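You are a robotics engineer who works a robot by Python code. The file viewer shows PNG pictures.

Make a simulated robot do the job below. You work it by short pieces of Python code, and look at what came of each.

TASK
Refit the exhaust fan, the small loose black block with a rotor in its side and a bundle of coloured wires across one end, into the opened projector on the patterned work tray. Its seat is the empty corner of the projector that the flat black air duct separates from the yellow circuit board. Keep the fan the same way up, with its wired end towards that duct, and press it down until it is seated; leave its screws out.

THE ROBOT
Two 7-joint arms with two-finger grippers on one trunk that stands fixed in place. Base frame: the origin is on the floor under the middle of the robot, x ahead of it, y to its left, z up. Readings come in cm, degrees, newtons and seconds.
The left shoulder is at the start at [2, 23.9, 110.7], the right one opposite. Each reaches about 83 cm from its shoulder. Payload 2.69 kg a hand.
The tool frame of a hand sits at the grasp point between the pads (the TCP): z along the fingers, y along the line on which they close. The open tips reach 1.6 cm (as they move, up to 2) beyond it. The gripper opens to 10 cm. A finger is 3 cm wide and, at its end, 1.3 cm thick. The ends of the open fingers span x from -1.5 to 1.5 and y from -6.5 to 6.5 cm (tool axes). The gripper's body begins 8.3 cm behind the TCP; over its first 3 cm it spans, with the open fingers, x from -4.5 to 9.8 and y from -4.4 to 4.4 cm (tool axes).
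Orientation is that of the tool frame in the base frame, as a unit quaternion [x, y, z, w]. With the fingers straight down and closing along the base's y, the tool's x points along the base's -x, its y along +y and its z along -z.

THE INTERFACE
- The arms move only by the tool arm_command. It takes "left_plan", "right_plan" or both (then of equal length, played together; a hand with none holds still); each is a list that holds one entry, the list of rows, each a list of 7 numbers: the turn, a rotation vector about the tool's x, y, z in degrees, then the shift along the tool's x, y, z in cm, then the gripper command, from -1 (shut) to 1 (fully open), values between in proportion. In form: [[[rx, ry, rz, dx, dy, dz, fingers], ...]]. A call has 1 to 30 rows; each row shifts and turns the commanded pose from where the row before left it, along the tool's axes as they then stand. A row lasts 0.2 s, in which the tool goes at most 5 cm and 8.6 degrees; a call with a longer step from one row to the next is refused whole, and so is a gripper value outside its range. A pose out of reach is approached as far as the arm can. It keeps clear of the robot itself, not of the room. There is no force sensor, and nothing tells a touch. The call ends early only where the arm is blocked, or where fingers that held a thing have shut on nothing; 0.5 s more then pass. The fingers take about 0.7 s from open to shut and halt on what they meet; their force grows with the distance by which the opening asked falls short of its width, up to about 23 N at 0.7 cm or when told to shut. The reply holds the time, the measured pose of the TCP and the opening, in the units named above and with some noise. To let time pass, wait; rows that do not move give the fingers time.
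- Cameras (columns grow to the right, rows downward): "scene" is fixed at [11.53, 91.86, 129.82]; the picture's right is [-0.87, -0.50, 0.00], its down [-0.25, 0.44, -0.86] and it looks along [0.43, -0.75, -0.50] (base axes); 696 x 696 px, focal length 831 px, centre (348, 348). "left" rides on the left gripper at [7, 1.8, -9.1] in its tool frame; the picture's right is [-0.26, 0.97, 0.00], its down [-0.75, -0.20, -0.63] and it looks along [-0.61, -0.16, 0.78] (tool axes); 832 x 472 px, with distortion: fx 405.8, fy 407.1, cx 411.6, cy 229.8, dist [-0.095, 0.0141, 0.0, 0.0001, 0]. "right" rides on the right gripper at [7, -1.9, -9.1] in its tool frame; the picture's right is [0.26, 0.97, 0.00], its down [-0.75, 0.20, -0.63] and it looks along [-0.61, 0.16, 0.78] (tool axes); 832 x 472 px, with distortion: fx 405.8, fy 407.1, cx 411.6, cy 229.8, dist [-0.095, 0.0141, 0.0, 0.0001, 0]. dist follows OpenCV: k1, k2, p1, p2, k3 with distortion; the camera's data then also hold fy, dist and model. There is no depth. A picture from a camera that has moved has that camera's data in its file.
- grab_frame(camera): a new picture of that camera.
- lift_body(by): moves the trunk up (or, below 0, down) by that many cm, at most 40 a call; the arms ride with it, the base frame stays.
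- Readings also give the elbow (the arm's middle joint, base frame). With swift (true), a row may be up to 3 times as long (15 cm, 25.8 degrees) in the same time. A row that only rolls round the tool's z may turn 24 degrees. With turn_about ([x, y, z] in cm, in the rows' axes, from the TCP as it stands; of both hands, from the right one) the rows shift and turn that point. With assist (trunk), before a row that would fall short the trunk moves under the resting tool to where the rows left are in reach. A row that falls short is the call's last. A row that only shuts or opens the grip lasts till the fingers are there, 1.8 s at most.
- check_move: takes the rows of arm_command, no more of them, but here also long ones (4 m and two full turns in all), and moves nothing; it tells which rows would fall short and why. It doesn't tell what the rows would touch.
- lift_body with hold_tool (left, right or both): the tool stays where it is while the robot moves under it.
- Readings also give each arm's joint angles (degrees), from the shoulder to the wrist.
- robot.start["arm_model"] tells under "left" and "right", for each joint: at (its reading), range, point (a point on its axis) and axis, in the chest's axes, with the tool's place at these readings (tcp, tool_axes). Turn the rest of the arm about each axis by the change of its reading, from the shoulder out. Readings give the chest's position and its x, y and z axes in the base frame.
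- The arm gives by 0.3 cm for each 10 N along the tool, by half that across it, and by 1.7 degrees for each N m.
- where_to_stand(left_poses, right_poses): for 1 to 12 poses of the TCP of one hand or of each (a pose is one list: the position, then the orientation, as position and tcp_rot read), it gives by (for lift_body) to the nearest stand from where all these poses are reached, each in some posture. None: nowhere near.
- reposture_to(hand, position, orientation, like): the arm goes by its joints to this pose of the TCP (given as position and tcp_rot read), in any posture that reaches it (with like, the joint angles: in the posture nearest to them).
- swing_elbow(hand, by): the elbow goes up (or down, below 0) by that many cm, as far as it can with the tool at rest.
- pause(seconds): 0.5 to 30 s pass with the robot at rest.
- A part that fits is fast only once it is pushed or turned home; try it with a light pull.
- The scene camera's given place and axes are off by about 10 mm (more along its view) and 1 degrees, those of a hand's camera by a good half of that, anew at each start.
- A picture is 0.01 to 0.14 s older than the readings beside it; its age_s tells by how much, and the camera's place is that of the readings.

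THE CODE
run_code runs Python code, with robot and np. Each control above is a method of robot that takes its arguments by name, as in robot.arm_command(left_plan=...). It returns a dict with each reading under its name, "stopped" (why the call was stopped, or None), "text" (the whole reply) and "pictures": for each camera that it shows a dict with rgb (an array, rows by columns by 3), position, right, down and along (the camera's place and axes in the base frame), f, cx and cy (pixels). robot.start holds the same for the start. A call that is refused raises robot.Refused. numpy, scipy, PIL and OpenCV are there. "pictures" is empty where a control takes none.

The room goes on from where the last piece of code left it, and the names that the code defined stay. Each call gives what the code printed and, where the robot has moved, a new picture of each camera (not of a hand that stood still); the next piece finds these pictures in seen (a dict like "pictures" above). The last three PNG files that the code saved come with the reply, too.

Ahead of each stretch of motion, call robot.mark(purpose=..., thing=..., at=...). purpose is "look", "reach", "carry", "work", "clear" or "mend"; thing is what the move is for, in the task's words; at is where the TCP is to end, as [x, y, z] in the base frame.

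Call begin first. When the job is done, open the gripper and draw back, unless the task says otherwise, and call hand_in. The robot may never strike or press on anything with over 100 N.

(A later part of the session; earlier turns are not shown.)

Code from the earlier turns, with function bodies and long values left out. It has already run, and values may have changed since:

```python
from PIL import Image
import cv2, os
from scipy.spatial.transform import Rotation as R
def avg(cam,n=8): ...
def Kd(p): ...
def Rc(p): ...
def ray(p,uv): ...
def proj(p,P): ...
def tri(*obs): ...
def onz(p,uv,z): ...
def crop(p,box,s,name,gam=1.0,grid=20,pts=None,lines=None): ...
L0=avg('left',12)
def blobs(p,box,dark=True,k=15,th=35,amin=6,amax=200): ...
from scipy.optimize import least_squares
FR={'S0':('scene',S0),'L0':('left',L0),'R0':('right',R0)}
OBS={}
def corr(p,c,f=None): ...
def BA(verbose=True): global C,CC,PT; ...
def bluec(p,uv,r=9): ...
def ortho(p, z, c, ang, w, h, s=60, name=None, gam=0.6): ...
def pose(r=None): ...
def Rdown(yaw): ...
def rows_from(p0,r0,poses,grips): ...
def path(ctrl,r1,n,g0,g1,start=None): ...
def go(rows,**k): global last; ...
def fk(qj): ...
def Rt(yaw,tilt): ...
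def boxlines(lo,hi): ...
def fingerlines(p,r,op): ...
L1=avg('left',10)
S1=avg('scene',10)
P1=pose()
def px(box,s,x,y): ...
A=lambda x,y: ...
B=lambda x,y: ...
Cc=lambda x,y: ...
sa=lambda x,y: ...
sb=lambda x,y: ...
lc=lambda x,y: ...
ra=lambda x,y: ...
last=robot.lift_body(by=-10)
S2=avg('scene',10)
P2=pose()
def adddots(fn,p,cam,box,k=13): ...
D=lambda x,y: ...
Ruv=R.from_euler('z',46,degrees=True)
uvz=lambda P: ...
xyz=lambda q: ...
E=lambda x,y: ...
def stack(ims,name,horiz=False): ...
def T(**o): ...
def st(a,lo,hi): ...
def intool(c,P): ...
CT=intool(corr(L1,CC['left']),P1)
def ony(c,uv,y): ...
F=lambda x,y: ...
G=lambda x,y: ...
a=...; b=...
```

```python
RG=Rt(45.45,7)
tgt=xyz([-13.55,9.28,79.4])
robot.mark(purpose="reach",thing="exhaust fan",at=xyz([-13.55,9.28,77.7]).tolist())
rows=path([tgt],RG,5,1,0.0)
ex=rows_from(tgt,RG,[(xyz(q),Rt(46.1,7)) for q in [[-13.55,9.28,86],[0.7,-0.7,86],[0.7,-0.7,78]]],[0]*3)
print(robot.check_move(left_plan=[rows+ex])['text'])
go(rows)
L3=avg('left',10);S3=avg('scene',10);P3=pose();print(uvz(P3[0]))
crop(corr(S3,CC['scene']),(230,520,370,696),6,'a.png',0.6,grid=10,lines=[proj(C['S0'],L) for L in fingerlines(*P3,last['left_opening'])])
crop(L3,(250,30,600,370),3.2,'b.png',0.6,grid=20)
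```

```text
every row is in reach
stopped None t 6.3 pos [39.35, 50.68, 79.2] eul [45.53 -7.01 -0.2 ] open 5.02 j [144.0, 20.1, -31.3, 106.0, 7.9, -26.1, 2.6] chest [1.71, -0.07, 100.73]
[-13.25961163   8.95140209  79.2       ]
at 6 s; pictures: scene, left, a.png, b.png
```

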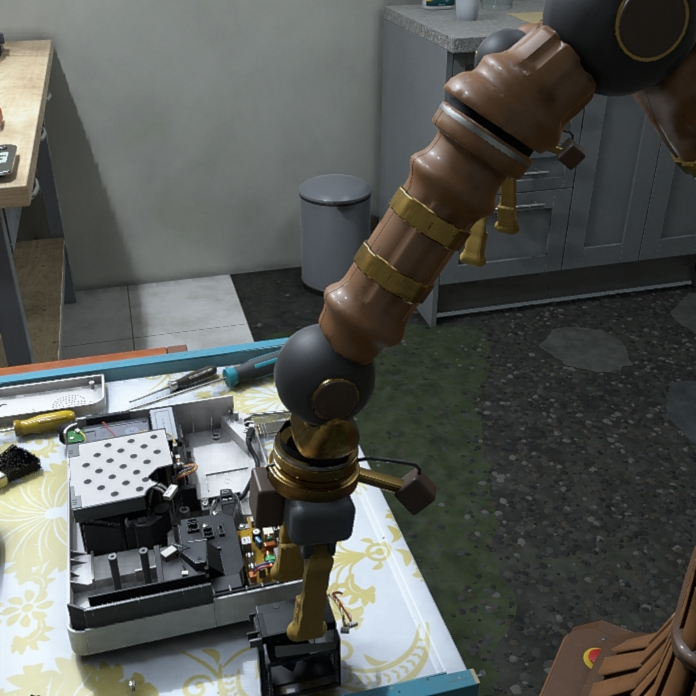

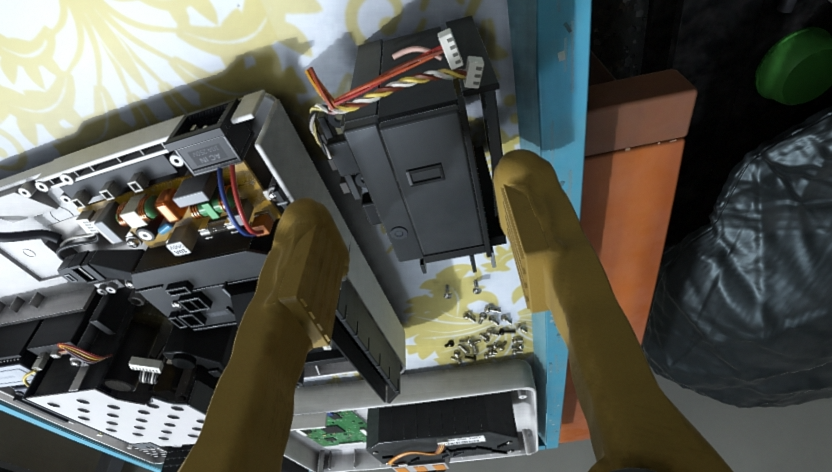

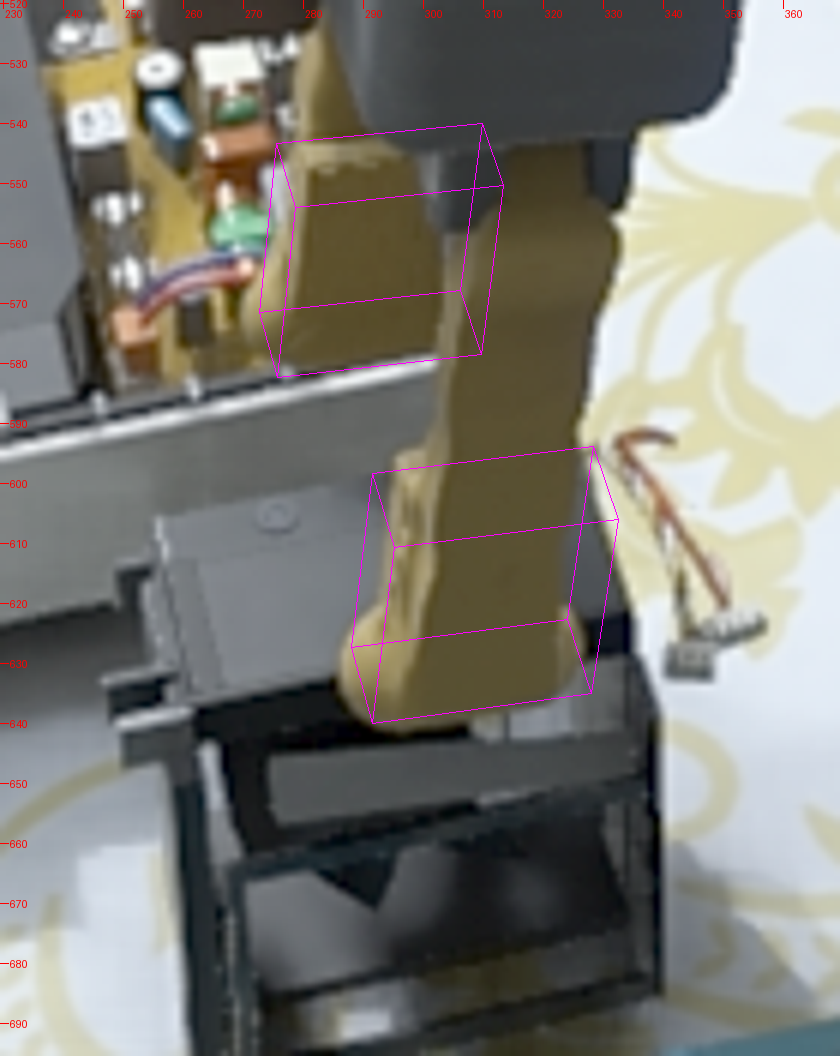

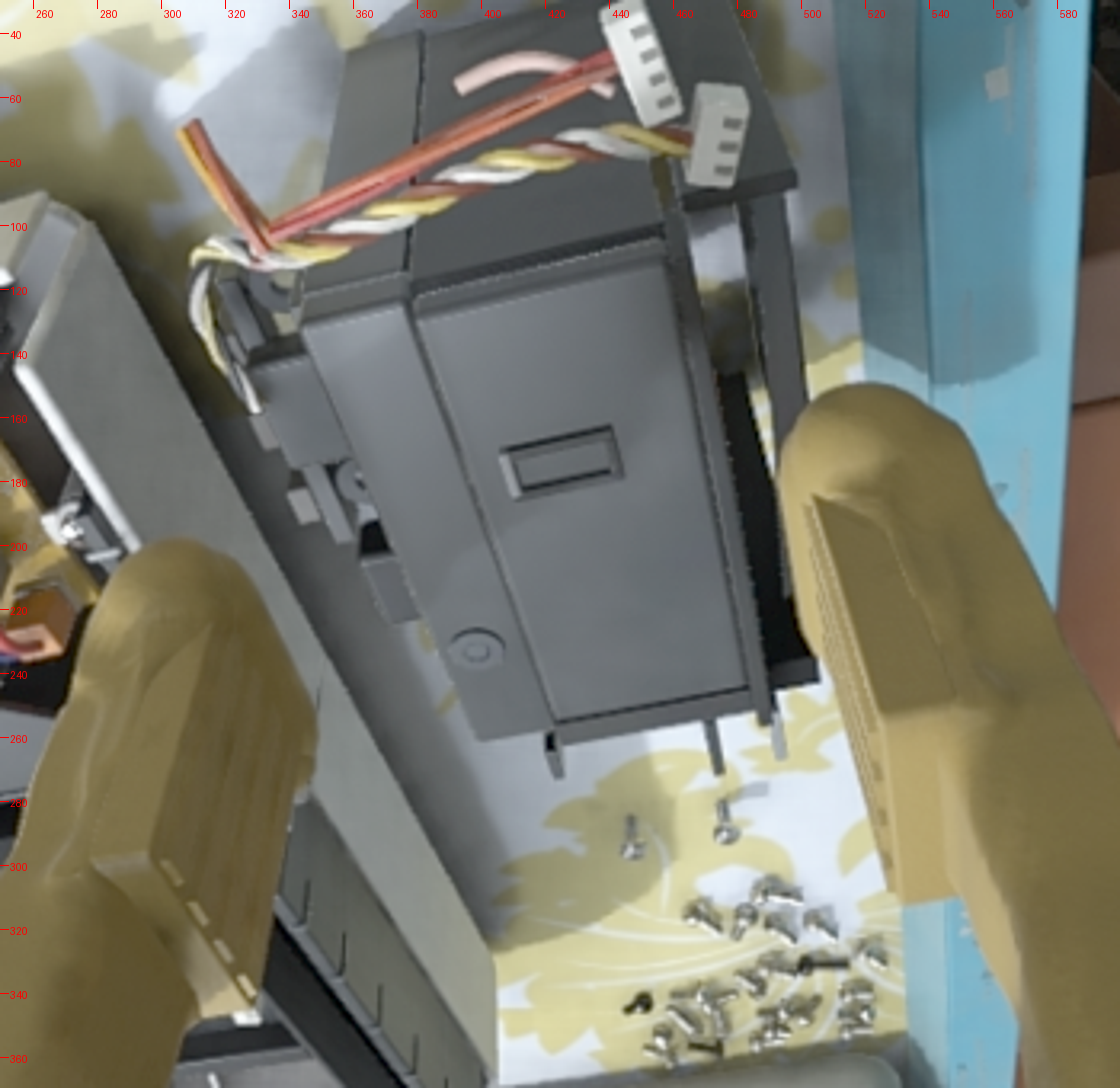

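```python
FR['L3']=('left',L3);adddots('L3',L3,'left',(35,385,190,445))
H=lambda x,y:px((250,30),3.2,x,y)
for n,q in {'circ':H(478,650),'FL':H(476,742),'fin1':H(783,759),'fin2':H(720,773),'fin3':H(559,779),'slot':H(511,474),'sidec':H(820,683),'louv0':H(796,184),'top1':H(748,687),'top2':H(555,722),'tabc':H(290,468),'foot':H(390,624),'FR':H(301,322)}.items(): OBS[n]['L3']=q
OBS['lug1']={'L2':D(208,210),'L3':H(284,291)}
OBS['b0']={'L0':lc(155,437),'L3':H(345,52)}
OBS['b1']={'L0':lc(418,138),'L3':(471.5,16.5)}
BA(False)
for n in ['postA','postB','bw0','bw1','rib0','lug1','lug2','circ','FL','FR','tabc','foot','louv0','louv','sidec','top1','top2','b0','b1','fin1','fin2','fin3']:
    print(n,uvz(PT[n]).round(2),{f:(proj(C[f],PT[n])[0]-uv).round(1).tolist() for f,uv in OBS[n].items()})
I=lambda x,y:px((230,520),6,x,y)
sil=[(-1,C['L3'],H(*q)) for q in [(105,585),(130,555),(170,538),(210,545),(240,565),(270,615),(300,675),(317,720)]]+[(1,C['L3'],H(*q)) for q in [(783,470),(790,430),(820,395),(865,382),(910,390),(792,550),(802,615)]]+[(1,C['S0'],I(*q)) for q in [(338,675),(345,705),(375,728),(410,731),(480,722),(540,712),(575,685),(585,640)]]+[(-1,C['S0'],I(*q)) for q in [(243,315),(252,350),(290,368),(350,368),(420,358)]]
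def f(x):
    r=[]
    for s,c,uv in sil:
        o,v=ray(intool(c,P3),uv); t=np.linspace(-x[4],x[4],201)
        Q=np.c_[x[0]+t,0*t+x[1]+s*x[5],0*t+x[2]]-o
        r.append(np.linalg.norm(np.cross(Q,v),axis=1).min()-x[3])
    return r
s=least_squares(f,[0,0,1.2,.65,.85,3.15]);print('x0,y0,z0,r,hl,half',s.x.round(2),np.round(s.fun,2))
for sg in(1,-1):print(uvz(P3[0]+P3[1].apply([s.x[0],s.x[1]+sg*s.x[5],s.x[2]])).round(2))
```

```text
L3 dots 0
cost 39.06140377921258 {'scene': array([-0.02,  0.08, -0.06,  0.15, -0.97, -0.29]), 'left': array([-0.18,  0.16, -0.35,  0.08, -0.46,  0.13]), 'right': array([-0.4 , -0.03,  0.05,  0.15, -0.11, -0.29])} {'L0': array([-0.  ,  0.03, -0.02,  0.  ,  0.01, -0.  ]), 'R0': array([-0.  ,  0.01, -0.03, -0.  , -0.01, -0.  ]), 'L1': array([ 0.06, -0.01, -0.02,  0.01,  0.03,  0.01]), 'L2': array([ 0.01, -0.01,  0.05, -0.01,  0.02, -0.  ]), 'R2': array([ 0.01, -0.03,  0.02, -0.  ,  0.01,  0.  ]), 'L3': array([-0.03, -0.01,  0.  ,  0.  , -0.08, -0.01])}
postA [ 1.88 -2.91 75.69] {'S0': [-0.1, 0.4], 'R0': [0.4, 0.4], 'L1': [-0.1, 0.2], 'L2': [-0.3, -0.4]}
postB [-0.93 -2.94 75.67] {'S0': [-0.2, 0.2], 'R0': [0.4, 0.2], 'L1': [-0.4, -0.1]}
bw0 [-6.03  2.63 76.68] {'L2': [-0.0, 0.0], 'S0': [0.0, 0.0]}
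bw1 [ 3.95  2.66 76.74] {'L2': [-0.4, 0.3], 'S0': [-0.2, -0.1], 'L1': [0.5, -0.6]}
rib0 [-1.94 -2.38 76.56] {'S0': [0.1, 0.1], 'L1': [-0.1, 0.1]}
lug1 [-15.35   7.18  75.28] {'L2': [-0.4, -0.0], 'L3': [0.3, -0.0]}
lug2 [-12.39   7.02  74.72] {'L1': [0.5, 0.1], 'L2': [-0.4, -0.1]}
circ [-11.25   8.03  76.77] {'S0': [0.2, -0.1], 'L0': [-0.0, 0.3], 'L1': [0.1, 0.3], 'L2': [0.3, -0.1], 'L3': [-0.2, -0.1]}
FL [-9.63  7.55 76.73] {'S0': [-0.3, -0.0], 'L0': [-0.2, 0.1], 'L1': [0.3, -0.3], 'L2': [-0.4, -0.2], 'L3': [0.3, 0.2]}
FR [-15.73   7.64  76.65] {'S0': [-0.2, -0.0], 'L2': [0.5, -0.2], 'L3': [-0.4, 0.1]}
tabc [-13.04   6.31  75.04] {'L1': [0.3, -0.1], 'L2': [-0.8, 0.2], 'L3': [0.4, -0.1]}
foot [-10.49   6.64  75.23] {'L1': [-0.0, -0.2], 'L2': [0.4, 0.1], 'L0': [-0.0, 0.4], 'L3': [-0.2, -0.1]}
louv0 [-15.68  12.22  76.27] {'L2': [0.5, 0.2], 'L0': [0.8, 1.0], 'L3': [-0.4, -0.6]}
louv [-9.63 12.2  74.88] {'L1': [0.1, 0.0], 'L2': [-0.2, 0.1], 'L0': [0.1, -0.3], 'S0': [0.0, -0.0]}
sidec [-9.02 11.79 76.31] {'L1': [-0.1, 0.0], 'L2': [-0.1, 0.0], 'L0': [0.1, -0.1], 'L3': [0.1, -0.0]}
top1 [-9.93 10.92 76.93] {'L1': [0.1, -0.1], 'L2': [-0.2, 0.2], 'L0': [0.2, -0.2], 'L3': [-0.0, -0.1]}
top2 [-9.93  8.61 76.9 ] {'L1': [-0.1, 0.0], 'L2': [-0.3, 0.3], 'L0': [0.0, -1.7], 'L3': [0.0, 0.1]}
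b0 [-15.81   7.64  70.48] {'L0': [-0.1, 0.3], 'L3': [0.1, -0.1]}
b1 [-15.64  12.29  70.25] {'L0': [0.1, -0.1], 'L3': [-0.1, -0.0]}
fin1 [-8.41 11.16 76.9 ] {'S0': [0.1, 0.0], 'L0': [-0.0, -0.2], 'L1': [-0.1, 0.2], 'L2': [0.2, -0.1], 'L3': [-0.1, 0.1]}
fin2 [-8.35 10.36 76.89] {'S0': [0.1, 0.1], 'L0': [-0.1, -0.2], 'L1': [-0.0, 0.2], 'L2': [-0.0, -0.2], 'L3': [-0.0, 0.2]}
fin3 [-8.88  8.41 76.93] {'S0': [-0.1, -0.3], 'L0': [-0.2, -0.0], 'L1': [-0.2, 0.4], 'L2': [0.1, -0.3], 'L3': [0.2, -0.0]}
x0,y0,z0,r,hl,half [-0.23  0.12  1.09  0.81  0.84  3.31] [-0.03 -0.03 -0.02 -0.03 -0.03 -0.01  0.   -0.03 -0.01  0.02  0.03 -0.01
 -0.03  0.    0.   -0.01  0.03  0.   -0.    0.01  0.    0.03  0.06 -0.03
  0.02 -0.02  0.05  0.03]
[-12.87  12.38  78.13]
[-12.93   5.75  78.16]
at 6 s; pictures: none, as the robot has not moved
```

```python
def rel(d,n,g0,g1,r1=None,ctrl=[]):
    p,r=pose(); return path([p+Ruv.apply(c) for c in ctrl]+[p+Ruv.apply(d)],r if r1 is None else r1,n,g0,g1)
robot.mark(purpose="reach",thing="exhaust fan",at=(pose()[0]+Ruv.apply([-0.22,0.3,-1.68])).tolist())
go(rel([-0.22,0.3,-1.68],3,0,-0.12)+[[0,0,0,0,0,0,-0.12],[0,0,0,0,0,0,-1]])
L4=avg('left',8);S4=avg('scene',8);P4=pose();print(uvz(P4[0]))
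fanpts=['circ','FL','FR','fin1','fin2','fin3','slot','sidec','louv0','top1','top2','b0','b1','louv']
crop(corr(S4,CC['scene']),(230,550,370,696),6,'a.png',0.6,grid=10,pts=proj(C['S0'],[PT[n] for n in fanpts]))
crop(L4,(280,10,580,340),3.2,'b.png',0.6,grid=20,pts=proj(corr(L4,CC['left']),[PT[n] for n in fanpts]))
```

```text
stopped None t 7.8 pos [38.77, 50.69, 77.56] eul [45.64 -6.64 -0.18] open 3.79 j [142.4, 21.5, -30.7, 106.7, 7.8, -23.7, 2.1] chest [1.7, -0.08, 100.74]
[-13.65532009   9.37556575  77.56      ]
at 8 s; pictures: scene, left, a.png, b.png
```

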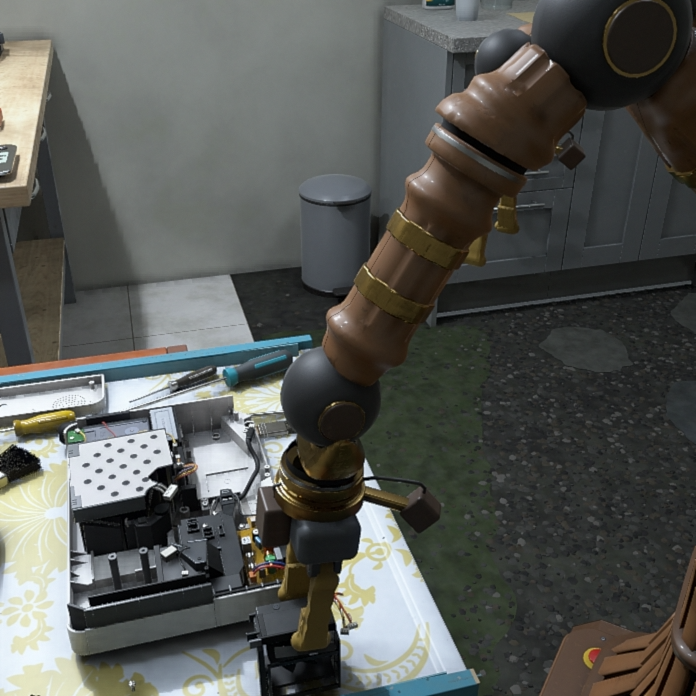

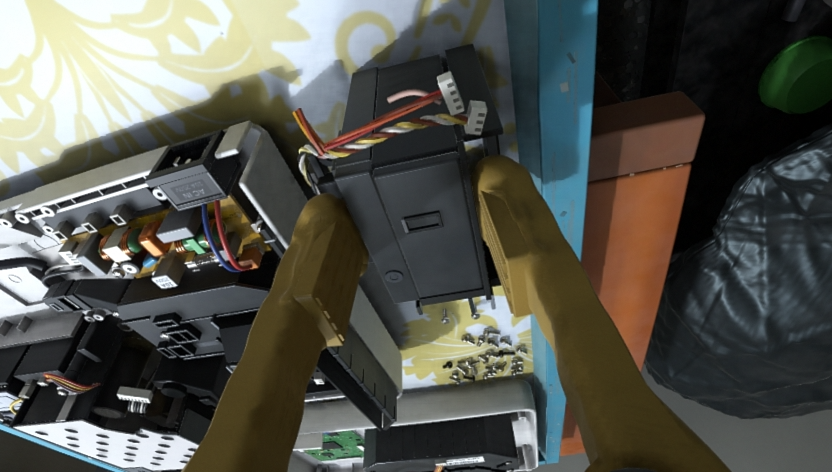

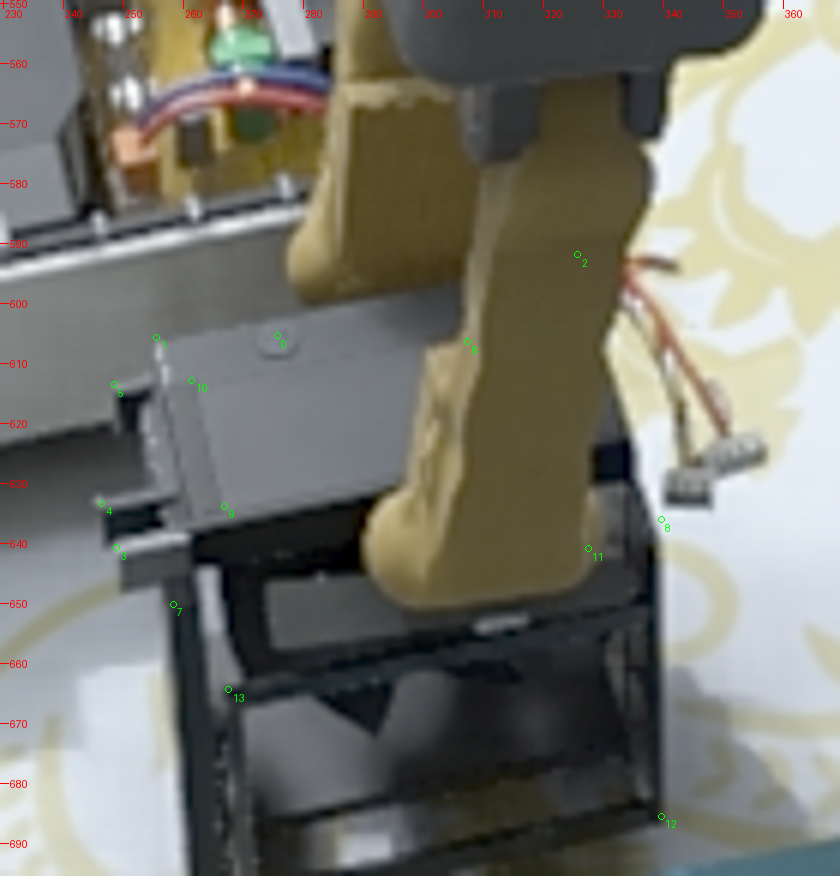

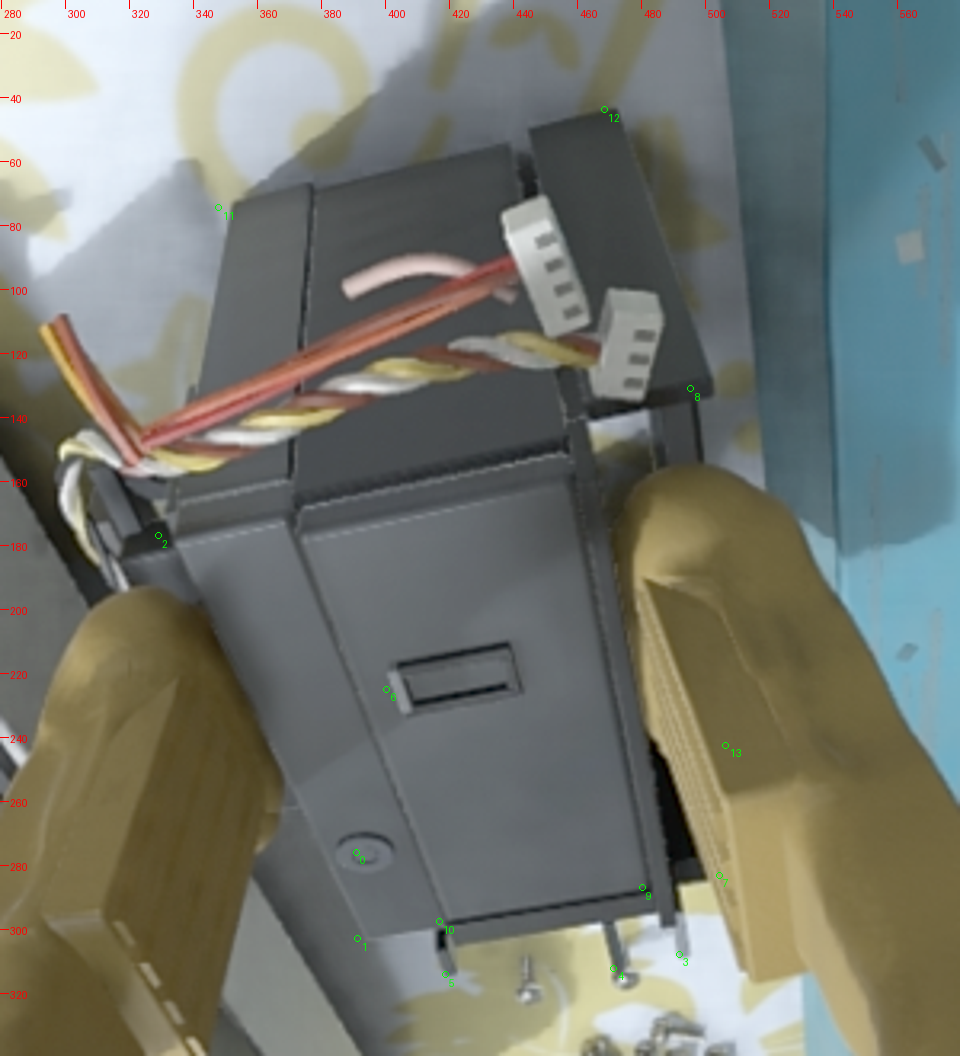

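```python
robot.mark(purpose="carry",thing="exhaust fan",at=xyz([0.7,-0.7,78.3]).tolist())
go(rel([0.5,0,6.0],6,-1,-1,ctrl=[[0,0,3]]))
L5=avg('left',8);S5=avg('scene',10);P5=pose();print(uvz(P5[0]))
FT={n:P4[1].inv().apply(PT[n]-P4[0]) for n in fanpts}
w=[P5[0]+P5[1].apply(FT[n]) for n in fanpts]
crop(S5,(225,530,375,680),7,'a.png',0.55,grid=10,pts=proj(C['S0'],w))
crop(L5,(280,10,580,340),3.2,'b.png',0.6,grid=20,pts=proj(corr(L5,CC['left']),w))
```

```text
stopped None t 9.5 pos [39.14, 51.0, 83.5] eul [45.64 -6.64 -0.18] open 3.79 j [149.2, 17.5, -33.9, 105.5, 7.1, -32.5, 2.6] chest [1.7, -0.07, 100.73]
[-13.17530116   9.32475412  83.5       ]
at 9 s; pictures: scene, left, a.png, b.png
```

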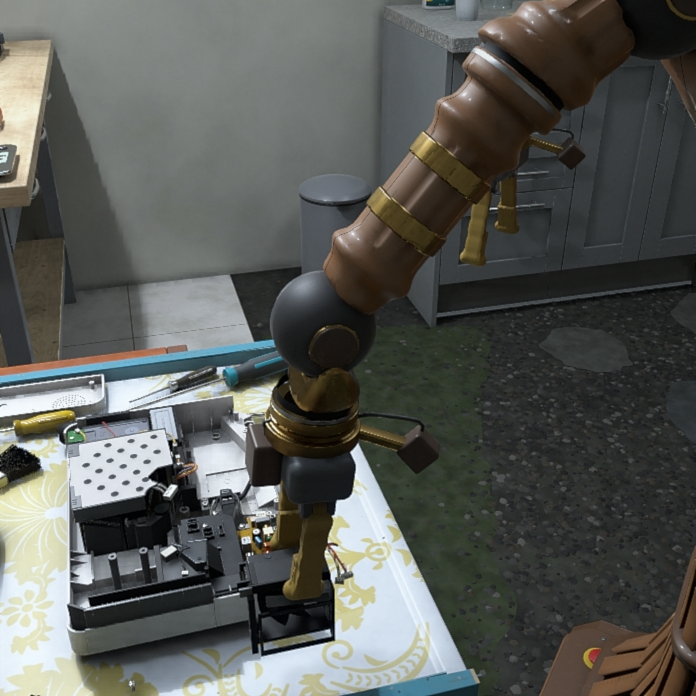

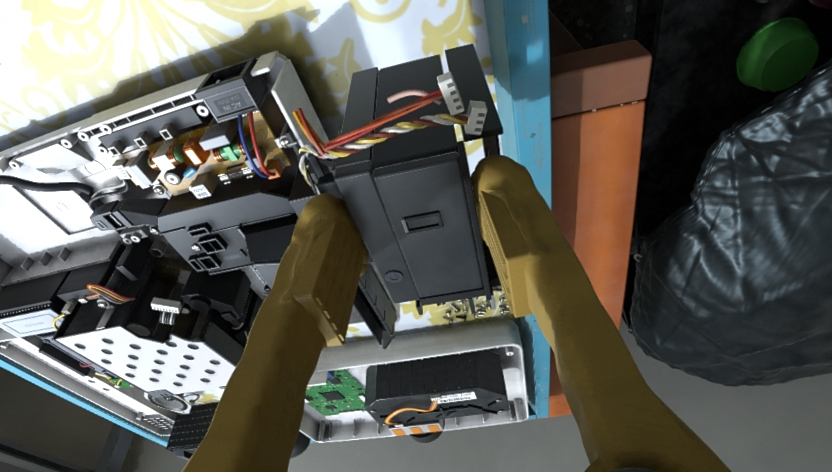

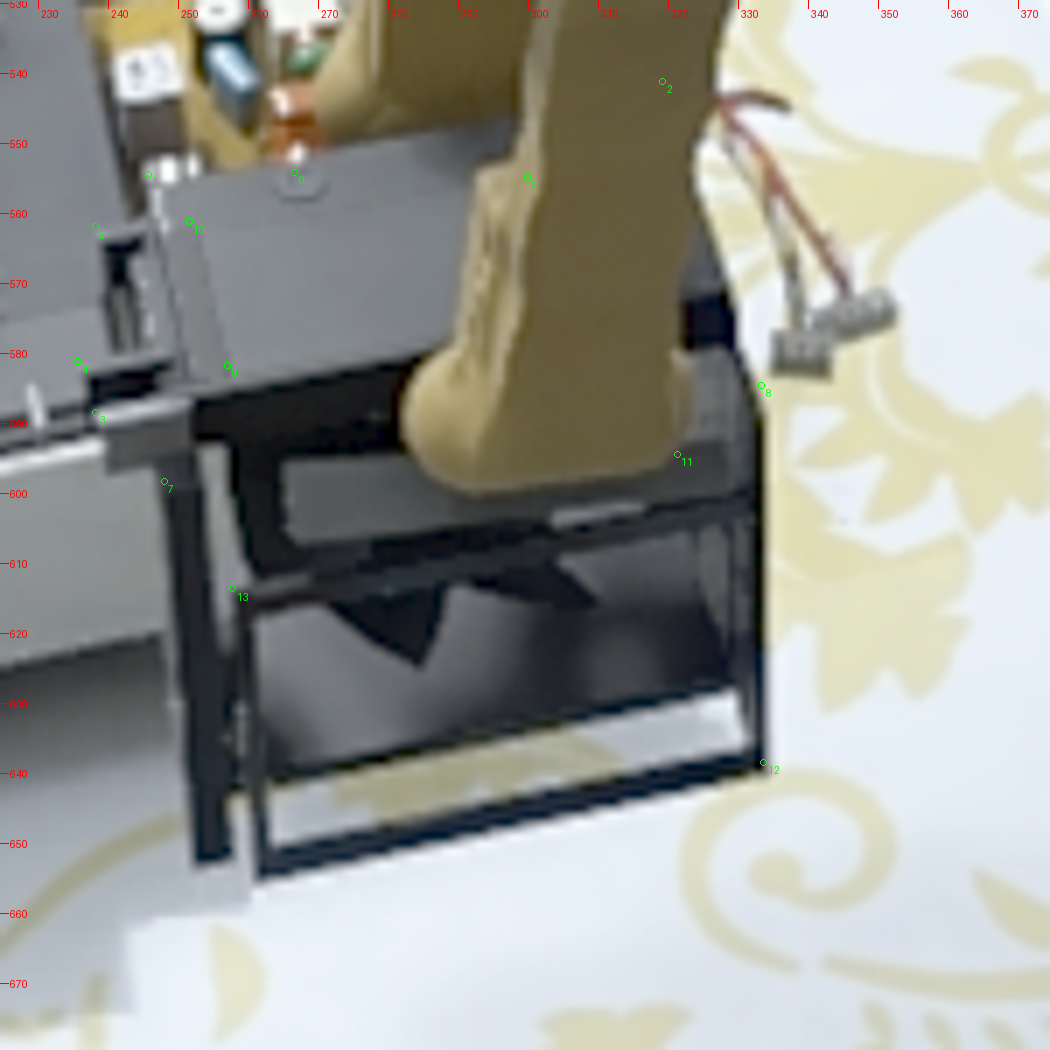

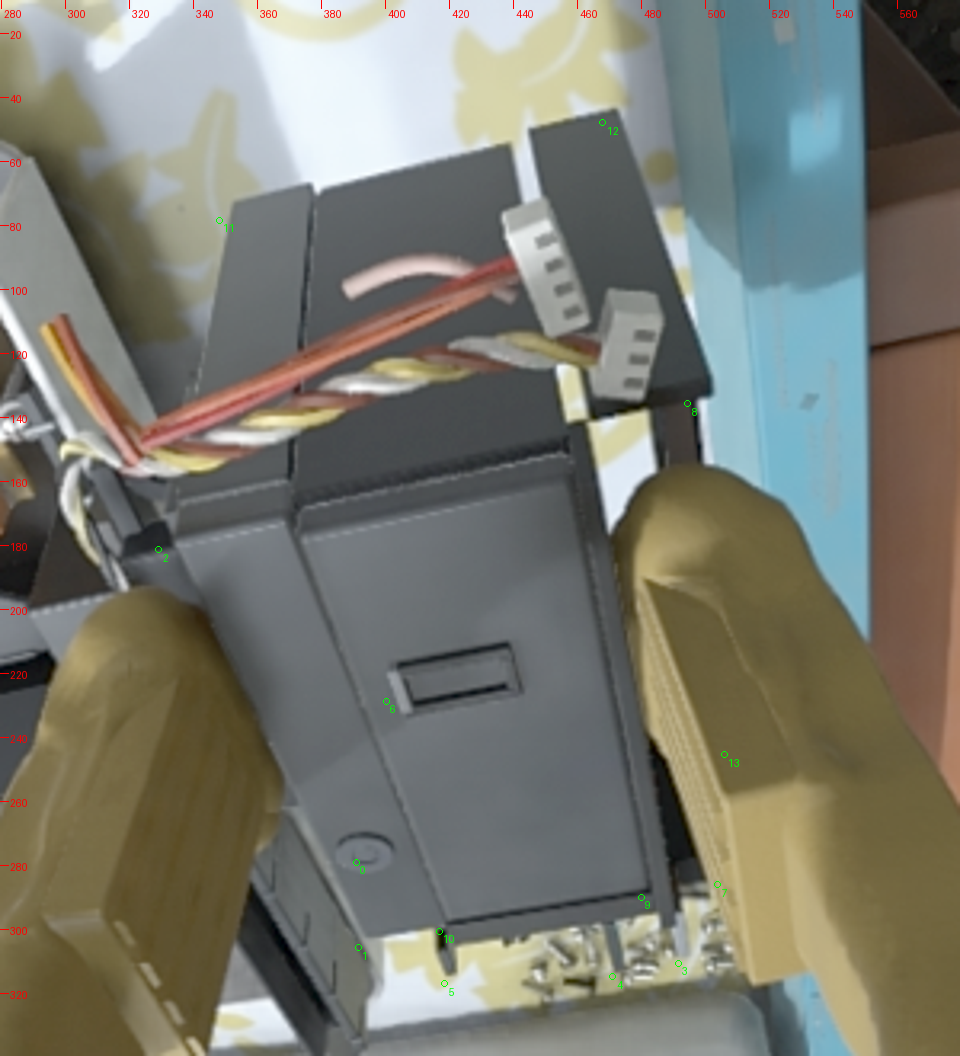

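```python
def mpose(n=12):
    rs=[robot.grab_frame(camera='left') for i in range(n)]
    return np.mean([r['left_position'] for r in rs],0),R.from_quat([r['left_tcp_rot'] for r in rs]).mean()
r=robot.grab_frame(camera='left');print(r.keys())
print('bracket',T(L1=B(560,968),S0=sa(85,500),L2=E(398,938)),T(L1=B(527,838),S0=sa(195,520),L2=E(357,805)))
print('+u wall top',[uvz(onz(C['L1'],B(*q),73.3)).round(2) for q in[(182,1048),(560,968),(915,902)]])
for z in(74.7,75,75.3):print(z,uvz(onz(C['L2'],D(208,210),z)).round(2),uvz(onz(C['L2'],D(322,528),z)).round(2),uvz(onz(C['L1'],A(314,198),z)).round(2),uvz(onz(C['L3'],H(284,291),z)).round(2),uvz(onz(C['L3'],H(364,484),z)).round(2))
J=lambda x,y:px((280,10),3.2,x,y);K5=lambda x,y:px((225,530),7,x,y)
INH={'circ':J(365,853),'FL':J(366,937),'FR':J(174,541),'fin1':J(685,956),'fin2':J(620,971),'fin3':J(452,974),'slot':J(399,691),'louv0':J(712,390),'top1':J(650,891),'top2':J(448,923),'b0':J(233,203),'b1':J(616,108)}
SC={'circ':K5(300,183),'FL':K5(152,186),'fin1':K5(102,418),'fin2':K5(85,370),'fin3':K5(101,236),'b1':K5(768,770),'louv':K5(238,597)}
FAN={n:PT[n].copy() for n in fanpts+['tabc','foot']}
FAN['lug1']=onz(C['L2'],D(208,210),75.0);FAN['lug2']=onz(C['L2'],D(322,528),75.0)
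FC=(FAN['lug1']+FAN['lug2'])/2
def fitfan(views,x0):
    def f(x):
        M=R.from_rotvec(x[:3],degrees=True)
        return np.concatenate([(proj(c,M.apply([FAN[n]-FC for n in o])+x[3:])-np.array(list(o.values()))).ravel() for c,o in views])
    s=least_squares(f,x0,loss='soft_l1');print('fan rot(uv)',Ruv.inv().apply(s.x[:3]).round(2),'lugmid',uvz(s.x[3:]).round(2),'rms',np.sqrt(np.mean(s.fun**2)).round(2));return s.x
c5=corr(L5,CC['left'])
fitfan([(c5,INH)],np.r_[0,0,0,FC+[0,0,6]])
x5=fitfan([(c5,INH),(C['S0'],SC)],np.r_[0,0,0,FC+[0,0,6]])
print(uvz(FC),uvz((PT['postA']+PT['postB'])/2))
```

```text
dict_keys(['stopped', 'text', 'taken', 'pictures'])
bracket (array([ 5.95, -3.4 , 73.29]), [[0.0, 0.1], [0.1, 0.1], [-0.1, 0.0]]) (array([ 4.31, -3.28, 72.51]), [[-0.1, -0.6], [-0.3, -0.2], [0.2, 0.3]])
+u wall top [array([ 5.95, -8.72, 73.3 ]), array([ 5.93, -3.39, 73.3 ]), array([ 6.05,  1.31, 73.3 ])]
74.7 [-15.17   7.06  74.7 ] [-12.37   7.03  74.7 ] [-12.4    6.99  74.7 ] [-15.04   6.99  74.7 ] [-12.32   6.92  74.7 ]
75 [-15.26   7.13  75.  ] [-12.51   7.1   75.  ] [-12.49   7.03  75.  ] [-15.2    7.09  75.  ] [-12.55   7.02  75.  ]
75.3 [-15.35   7.21  75.3 ] [-12.65   7.17  75.3 ] [-12.57   7.08  75.3 ] [-15.36   7.18  75.3 ] [-12.77   7.12  75.3 ]
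fan rot(uv) [ 0.14  0.53 -0.6 ] lugmid [-13.55   7.24  80.95] rms 0.52
fan rot(uv) [ 0.22  0.54 -0.56] lugmid [-13.51   7.23  80.92] rms 0.55
[-13.88488438   7.11860552  75.        ] [ 0.47461465 -2.9247143  75.68287456]
at 9 s; pictures: none, as the robot has not moved
```

```python
RS=R.from_euler('z',0.7,degrees=True)
def target(x,lug,Rs=RS):
    p,r=pose(); dR=Rs*R.from_rotvec(x[:3],degrees=True).inv()
    return xyz(lug)+dR.apply(p-x[3:]),dR*r
pt,rt=target(x5,[0.47,-2.88,82.3])
robot.mark(purpose="carry",thing="exhaust fan",at=(pt-[0,0,6.4]).tolist())
p,r=pose()
rows=path([p+[0,0,4.2],pt+[0,0,2.8],pt],rt,12,-1,-1)
print(robot.check_move(left_plan=[rows+rows_from(pt,rt,[(pt-[0,0,7.2],rt)],[-1])])['text'])
go(rows)
L6=avg('left',10);S6=avg('scene',10);R6=avg('right',10);P6=pose();print(uvz(P6[0]),uvz(pt))
c6=corr(L6,CC['left'])
x6=fitfan([(c6,INH)],np.r_[0,0,0,xyz([0.47,-2.88,82.3])])
def fanw(x,ns): return R.from_rotvec(x[:3],degrees=True).apply([FAN[n]-FC for n in ns])+x[3:]
stat=['postA','postB','conn','dhole','pin','bw0','bw1','ow0','rib0','wc','cap','dscrew']
crop(S6,(55,450,225,630),6,'a.png',0.55,grid=10,pts=proj(C['S0'],fanw(x6,list(SC))))
crop(L6,(130,0,630,340),2.5,'b.png',0.6,grid=20,pts=proj(c6,[PT[n] for n in stat]))
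```

```text
every row is in reach
stopped None t 13.1 pos [55.93, 53.93, 85.01] eul [46.62 -7.3  -0.15] open 3.79 j [123.2, 20.2, -25.2, 54.2, 10.6, -59.8, 12.4] chest [1.72, -0.06, 100.74]
[ 0.5956785 -0.7176121 85.01     ] [ 0.73675752 -0.77125504 84.87132398]
fan rot(uv) [ 0.03 -0.19  0.4 ] lugmid [ 0.34 -3.04 82.53] rms 0.52
at 13 s; pictures: scene, left, a.png, b.png
```

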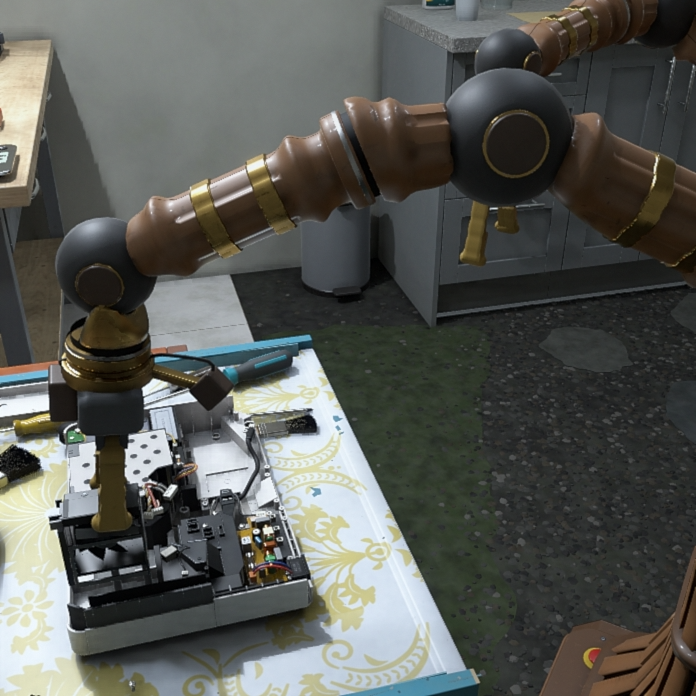

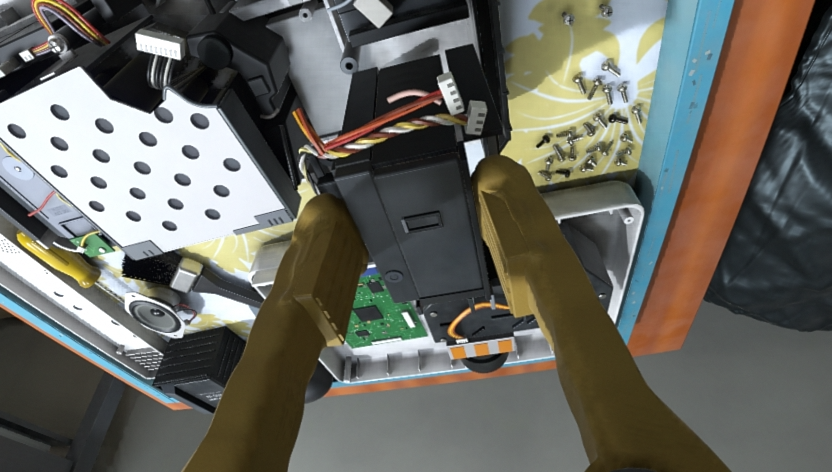

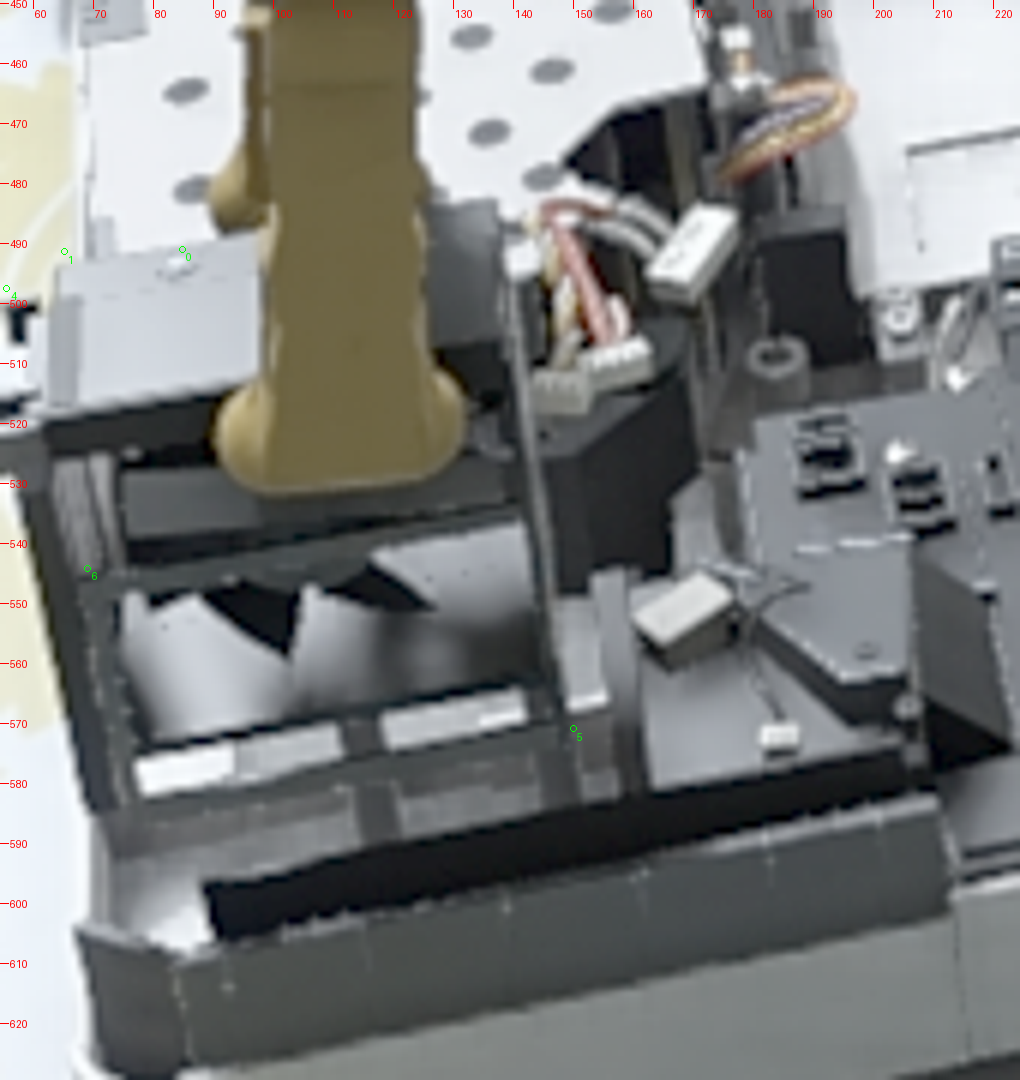

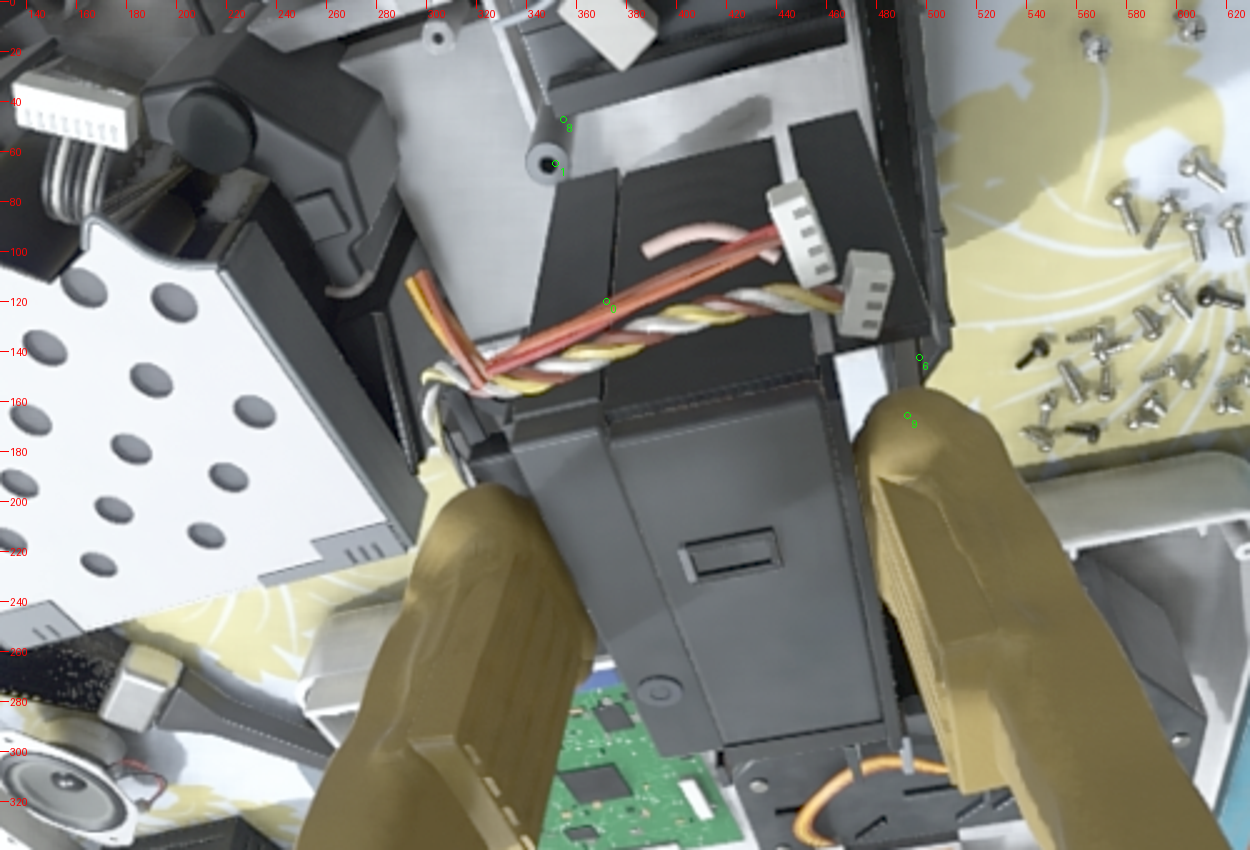

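```python
def localize(p,extra,k=27,tol=6,box=(0,0,832,472)):
    c=corr(p,CC['left']); b=np.array(blobs(p,box,k=k,th=45,amin=25,amax=900))
    for t in(tol,1.5):
        o=dict(extra)
        for n in PT:
            if n.startswith('dot'):
                q=proj(c,PT[n])[0]; d=np.linalg.norm(b-q,axis=1)
                if d.min()<t and q[0]>14:o[n]=b[d.argmin()]
        P=np.array([PT[n] for n in o]);U=np.array(list(o.values()))
        f=lambda x:np.r_[((proj(corr(p,CC['left'],x),P)-U)/0.4).ravel(),x/[.2,.2,.2,.12,.12,.12]]
        s=least_squares(f,np.zeros(6),loss='soft_l1'); c=corr(p,CC['left'],s.x)
    print('loc',len(o),s.x.round(2),'rms',np.sqrt(np.mean((proj(c,P)-U)**2)).round(2),{n:(proj(c,PT[n])[0]-extra[n]).round(1) for n in extra})
    return c
M6=lambda x,y:px((130,0),2.5,x,y);K6=lambda x,y:px((55,450),6,x,y)
c6=localize(L6,{'postB':M6(548,164)})
fitfan([(c6,INH)],x6)
x6=fitfan([(c6,INH),(C['S0'],{'circ':K6(176,265),'FL':K6(57,265),'FR':K6(498,198)})],x6)
for n,w in zip(FAN,fanw(x6,FAN)):print(n,uvz(w).round(2))
print('rib edge',[uvz(onz(c6,M6(*q),76.56)).round(2) for q in[(557,118),(845,42)]])
print('wall inner',[uvz(onz(c6,M6(*q),76.7)).round(2) for q in[(862,5),(870,100),(884,170)]])
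crop(L6,(320,0,540,130),5.5,'b.png',0.45,grid=10,lines=[proj(c6,[xyz([-4,2.635,76.7]),PT['bw1']])])
crop(S6,(40,470,190,620),7,'a.png',0.55,grid=10,pts=proj(C['S0'],fanw(x6,list(SC))))
```

```text
loc 21 [ 0.01 -0.07  0.02 -0.09  0.16 -0.09] rms 0.2 {'postB': array([-1.1,  0.1])}
fan rot(uv) [-0.01 -0.25  0.43] lugmid [ 0.41 -2.88 82.45] rms 0.52
fan rot(uv) [ 0.04 -0.23  0.46] lugmid [ 0.42 -2.88 82.44] rms 0.49
circ [ 3.04 -1.95 84.22]
FL [ 4.67 -2.41 84.18]
FR [-1.43 -2.38 84.08]
fin1 [ 5.85  1.21 84.36]
fin2 [ 5.92  0.41 84.35]
fin3 [ 5.41 -1.55 84.38]
slot [ 0.53 -0.91 84.44]
sidec [ 5.24  1.84 83.77]
louv0 [-1.42  2.21 83.71]
top1 [ 4.34  0.95 84.39]
top2 [ 4.36 -1.36 84.36]
b0 [-1.49 -2.37 77.91]
b1 [-1.36  2.28 77.69]
louv [ 4.64  2.23 82.34]
tabc [ 1.27 -3.68 82.48]
foot [ 3.82 -3.32 82.69]
lug1 [-0.95 -2.87 82.43]
lug2 [ 1.79 -2.88 82.44]
rib edge [array([-1.96, -2.29, 76.56]), array([-1.97,  2.32, 76.56])]
wall inner [array([-2.49,  2.64, 76.7 ]), array([-1.06,  2.56, 76.7 ]), array([ 0.14,  2.63, 76.7 ])]
at 13 s; pictures: b.png, a.png
```

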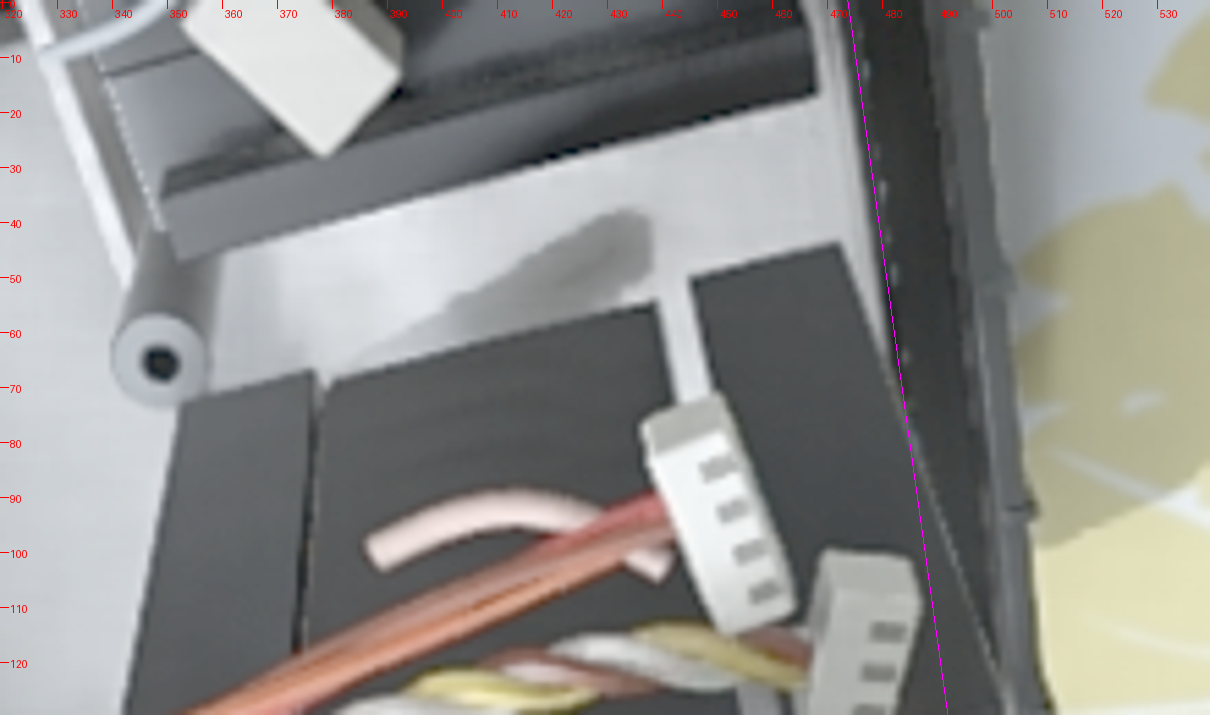

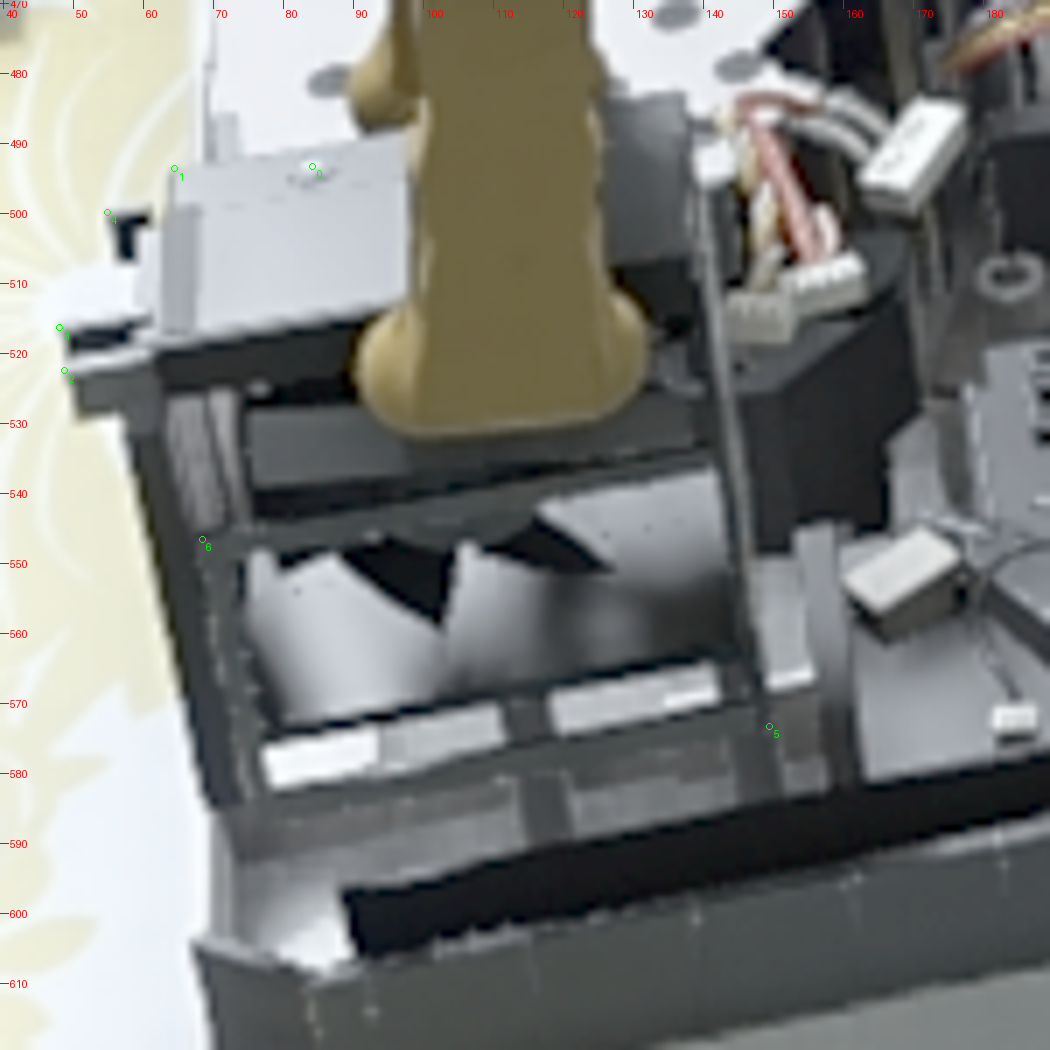

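```python
pt,rt=target(x6,[0.47,-2.85,80.7])
robot.mark(purpose="carry",thing="exhaust fan",at=(pt-[0,0,4.8]).tolist())
go(path([pt],rt,3,-1,-1))
L7=avg('left',8);S7=avg('scene',8);P7=pose();print(uvz(P7[0]),uvz(pt))
def track(ref,new,pts,r=7,w=10):
    g0=ref['rgb'].mean(2).astype('f');g1=new['rgb'].mean(2).astype('f');out={}
    for n,(u,v) in pts.items():
        t=cv2.getRectSubPix(g0,(2*r+1,2*r+1),(u,v));sr=cv2.getRectSubPix(g1,(2*(r+w)+1,)*2,(u,v))
        m=cv2.matchTemplate(sr,t,cv2.TM_CCOEFF_NORMED);m2=cv2.resize(m,None,fx=5,fy=5,interpolation=cv2.INTER_CUBIC)
        j,i=np.unravel_index(m2.argmax(),m2.shape);out[n]=(round((i+.5)/5-.5-w,1),round((j+.5)/5-.5-w,1),round(float(m.max()),2))
    return out
print({k:tuple(map(float,v)) for k,v in track(L6,L7,INH).items()})
def postB(p):
    q=proj(corr(p,CC['left']),PT['postB'])[0]; b=np.array(blobs(p,(q[0]-9,q[1]-9,q[0]+9,q[1]+9),k=11,th=30,amin=10,amax=150))
    return {'postB':b[np.linalg.norm(b-q,axis=1).argmin()]} if len(b) else {}
c7=localize(L7,postB(L7));x7=fitfan([(c7,INH)],x6)
for n,w in zip(['b0','b1','lug1','lug2'],fanw(x7,['b0','b1','lug1','lug2'])):print(n,uvz(w).round(2))
crop(L7,(300,0,540,170),5,'b.png',0.45,grid=10,pts=proj(c7,[PT['postB']]),lines=[proj(c7,[xyz([-4,2.635,76.7]),PT['bw1']])])
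crop(S7,(40,480,190,630),7,'a.png',0.55,grid=10,pts=proj(C['S0'],fanw(x7,list(SC))))
```

```text
stopped None t 14.1 pos [55.99, 53.96, 83.4] eul [47.05 -7.02 -0.55] open 3.79 j [121.5, 21.0, -24.5, 53.8, 11.1, -58.5, 12.5] chest [1.71, -0.07, 100.74]
[ 0.65893819 -0.73993274 83.4       ] [ 0.64638509 -0.68765719 83.26980565]
{'circ': (0.0, 0.0, 1.0), 'FL': (-3.8, -6.0, 0.63), 'FR': (0.0, 0.0, 1.0), 'fin1': (0.6, 1.2, 0.73), 'fin2': (10.4, 1.6, 0.51), 'fin3': (-10.4, -10.4, 0.52), 'slot': (0.0, 0.0, 1.0), 'louv0': (-3.6, -10.4, 0.7), 'top1': (0.0, 0.0, 0.99), 'top2': (0.2, 0.0, 0.95), 'b0': (9.4, 7.4, 0.69), 'b1': (-10.4, 2.4, 0.68)}
loc 20 [-0.01 -0.13  0.04 -0.09  0.09 -0.07] rms 0.21 {'postB': array([-1.1, -0.2])}
fan rot(uv) [-0.46 -0.01  0.95] lugmid [ 0.56 -2.79 80.81] rms 0.52
b0 [-1.38 -2.34 76.29]
b1 [-1.28  2.31 76.02]
lug1 [-0.82 -2.79 80.81]
lug2 [ 1.93 -2.78 80.81]
at 14 s; pictures: scene, left, b.png, a.png
```

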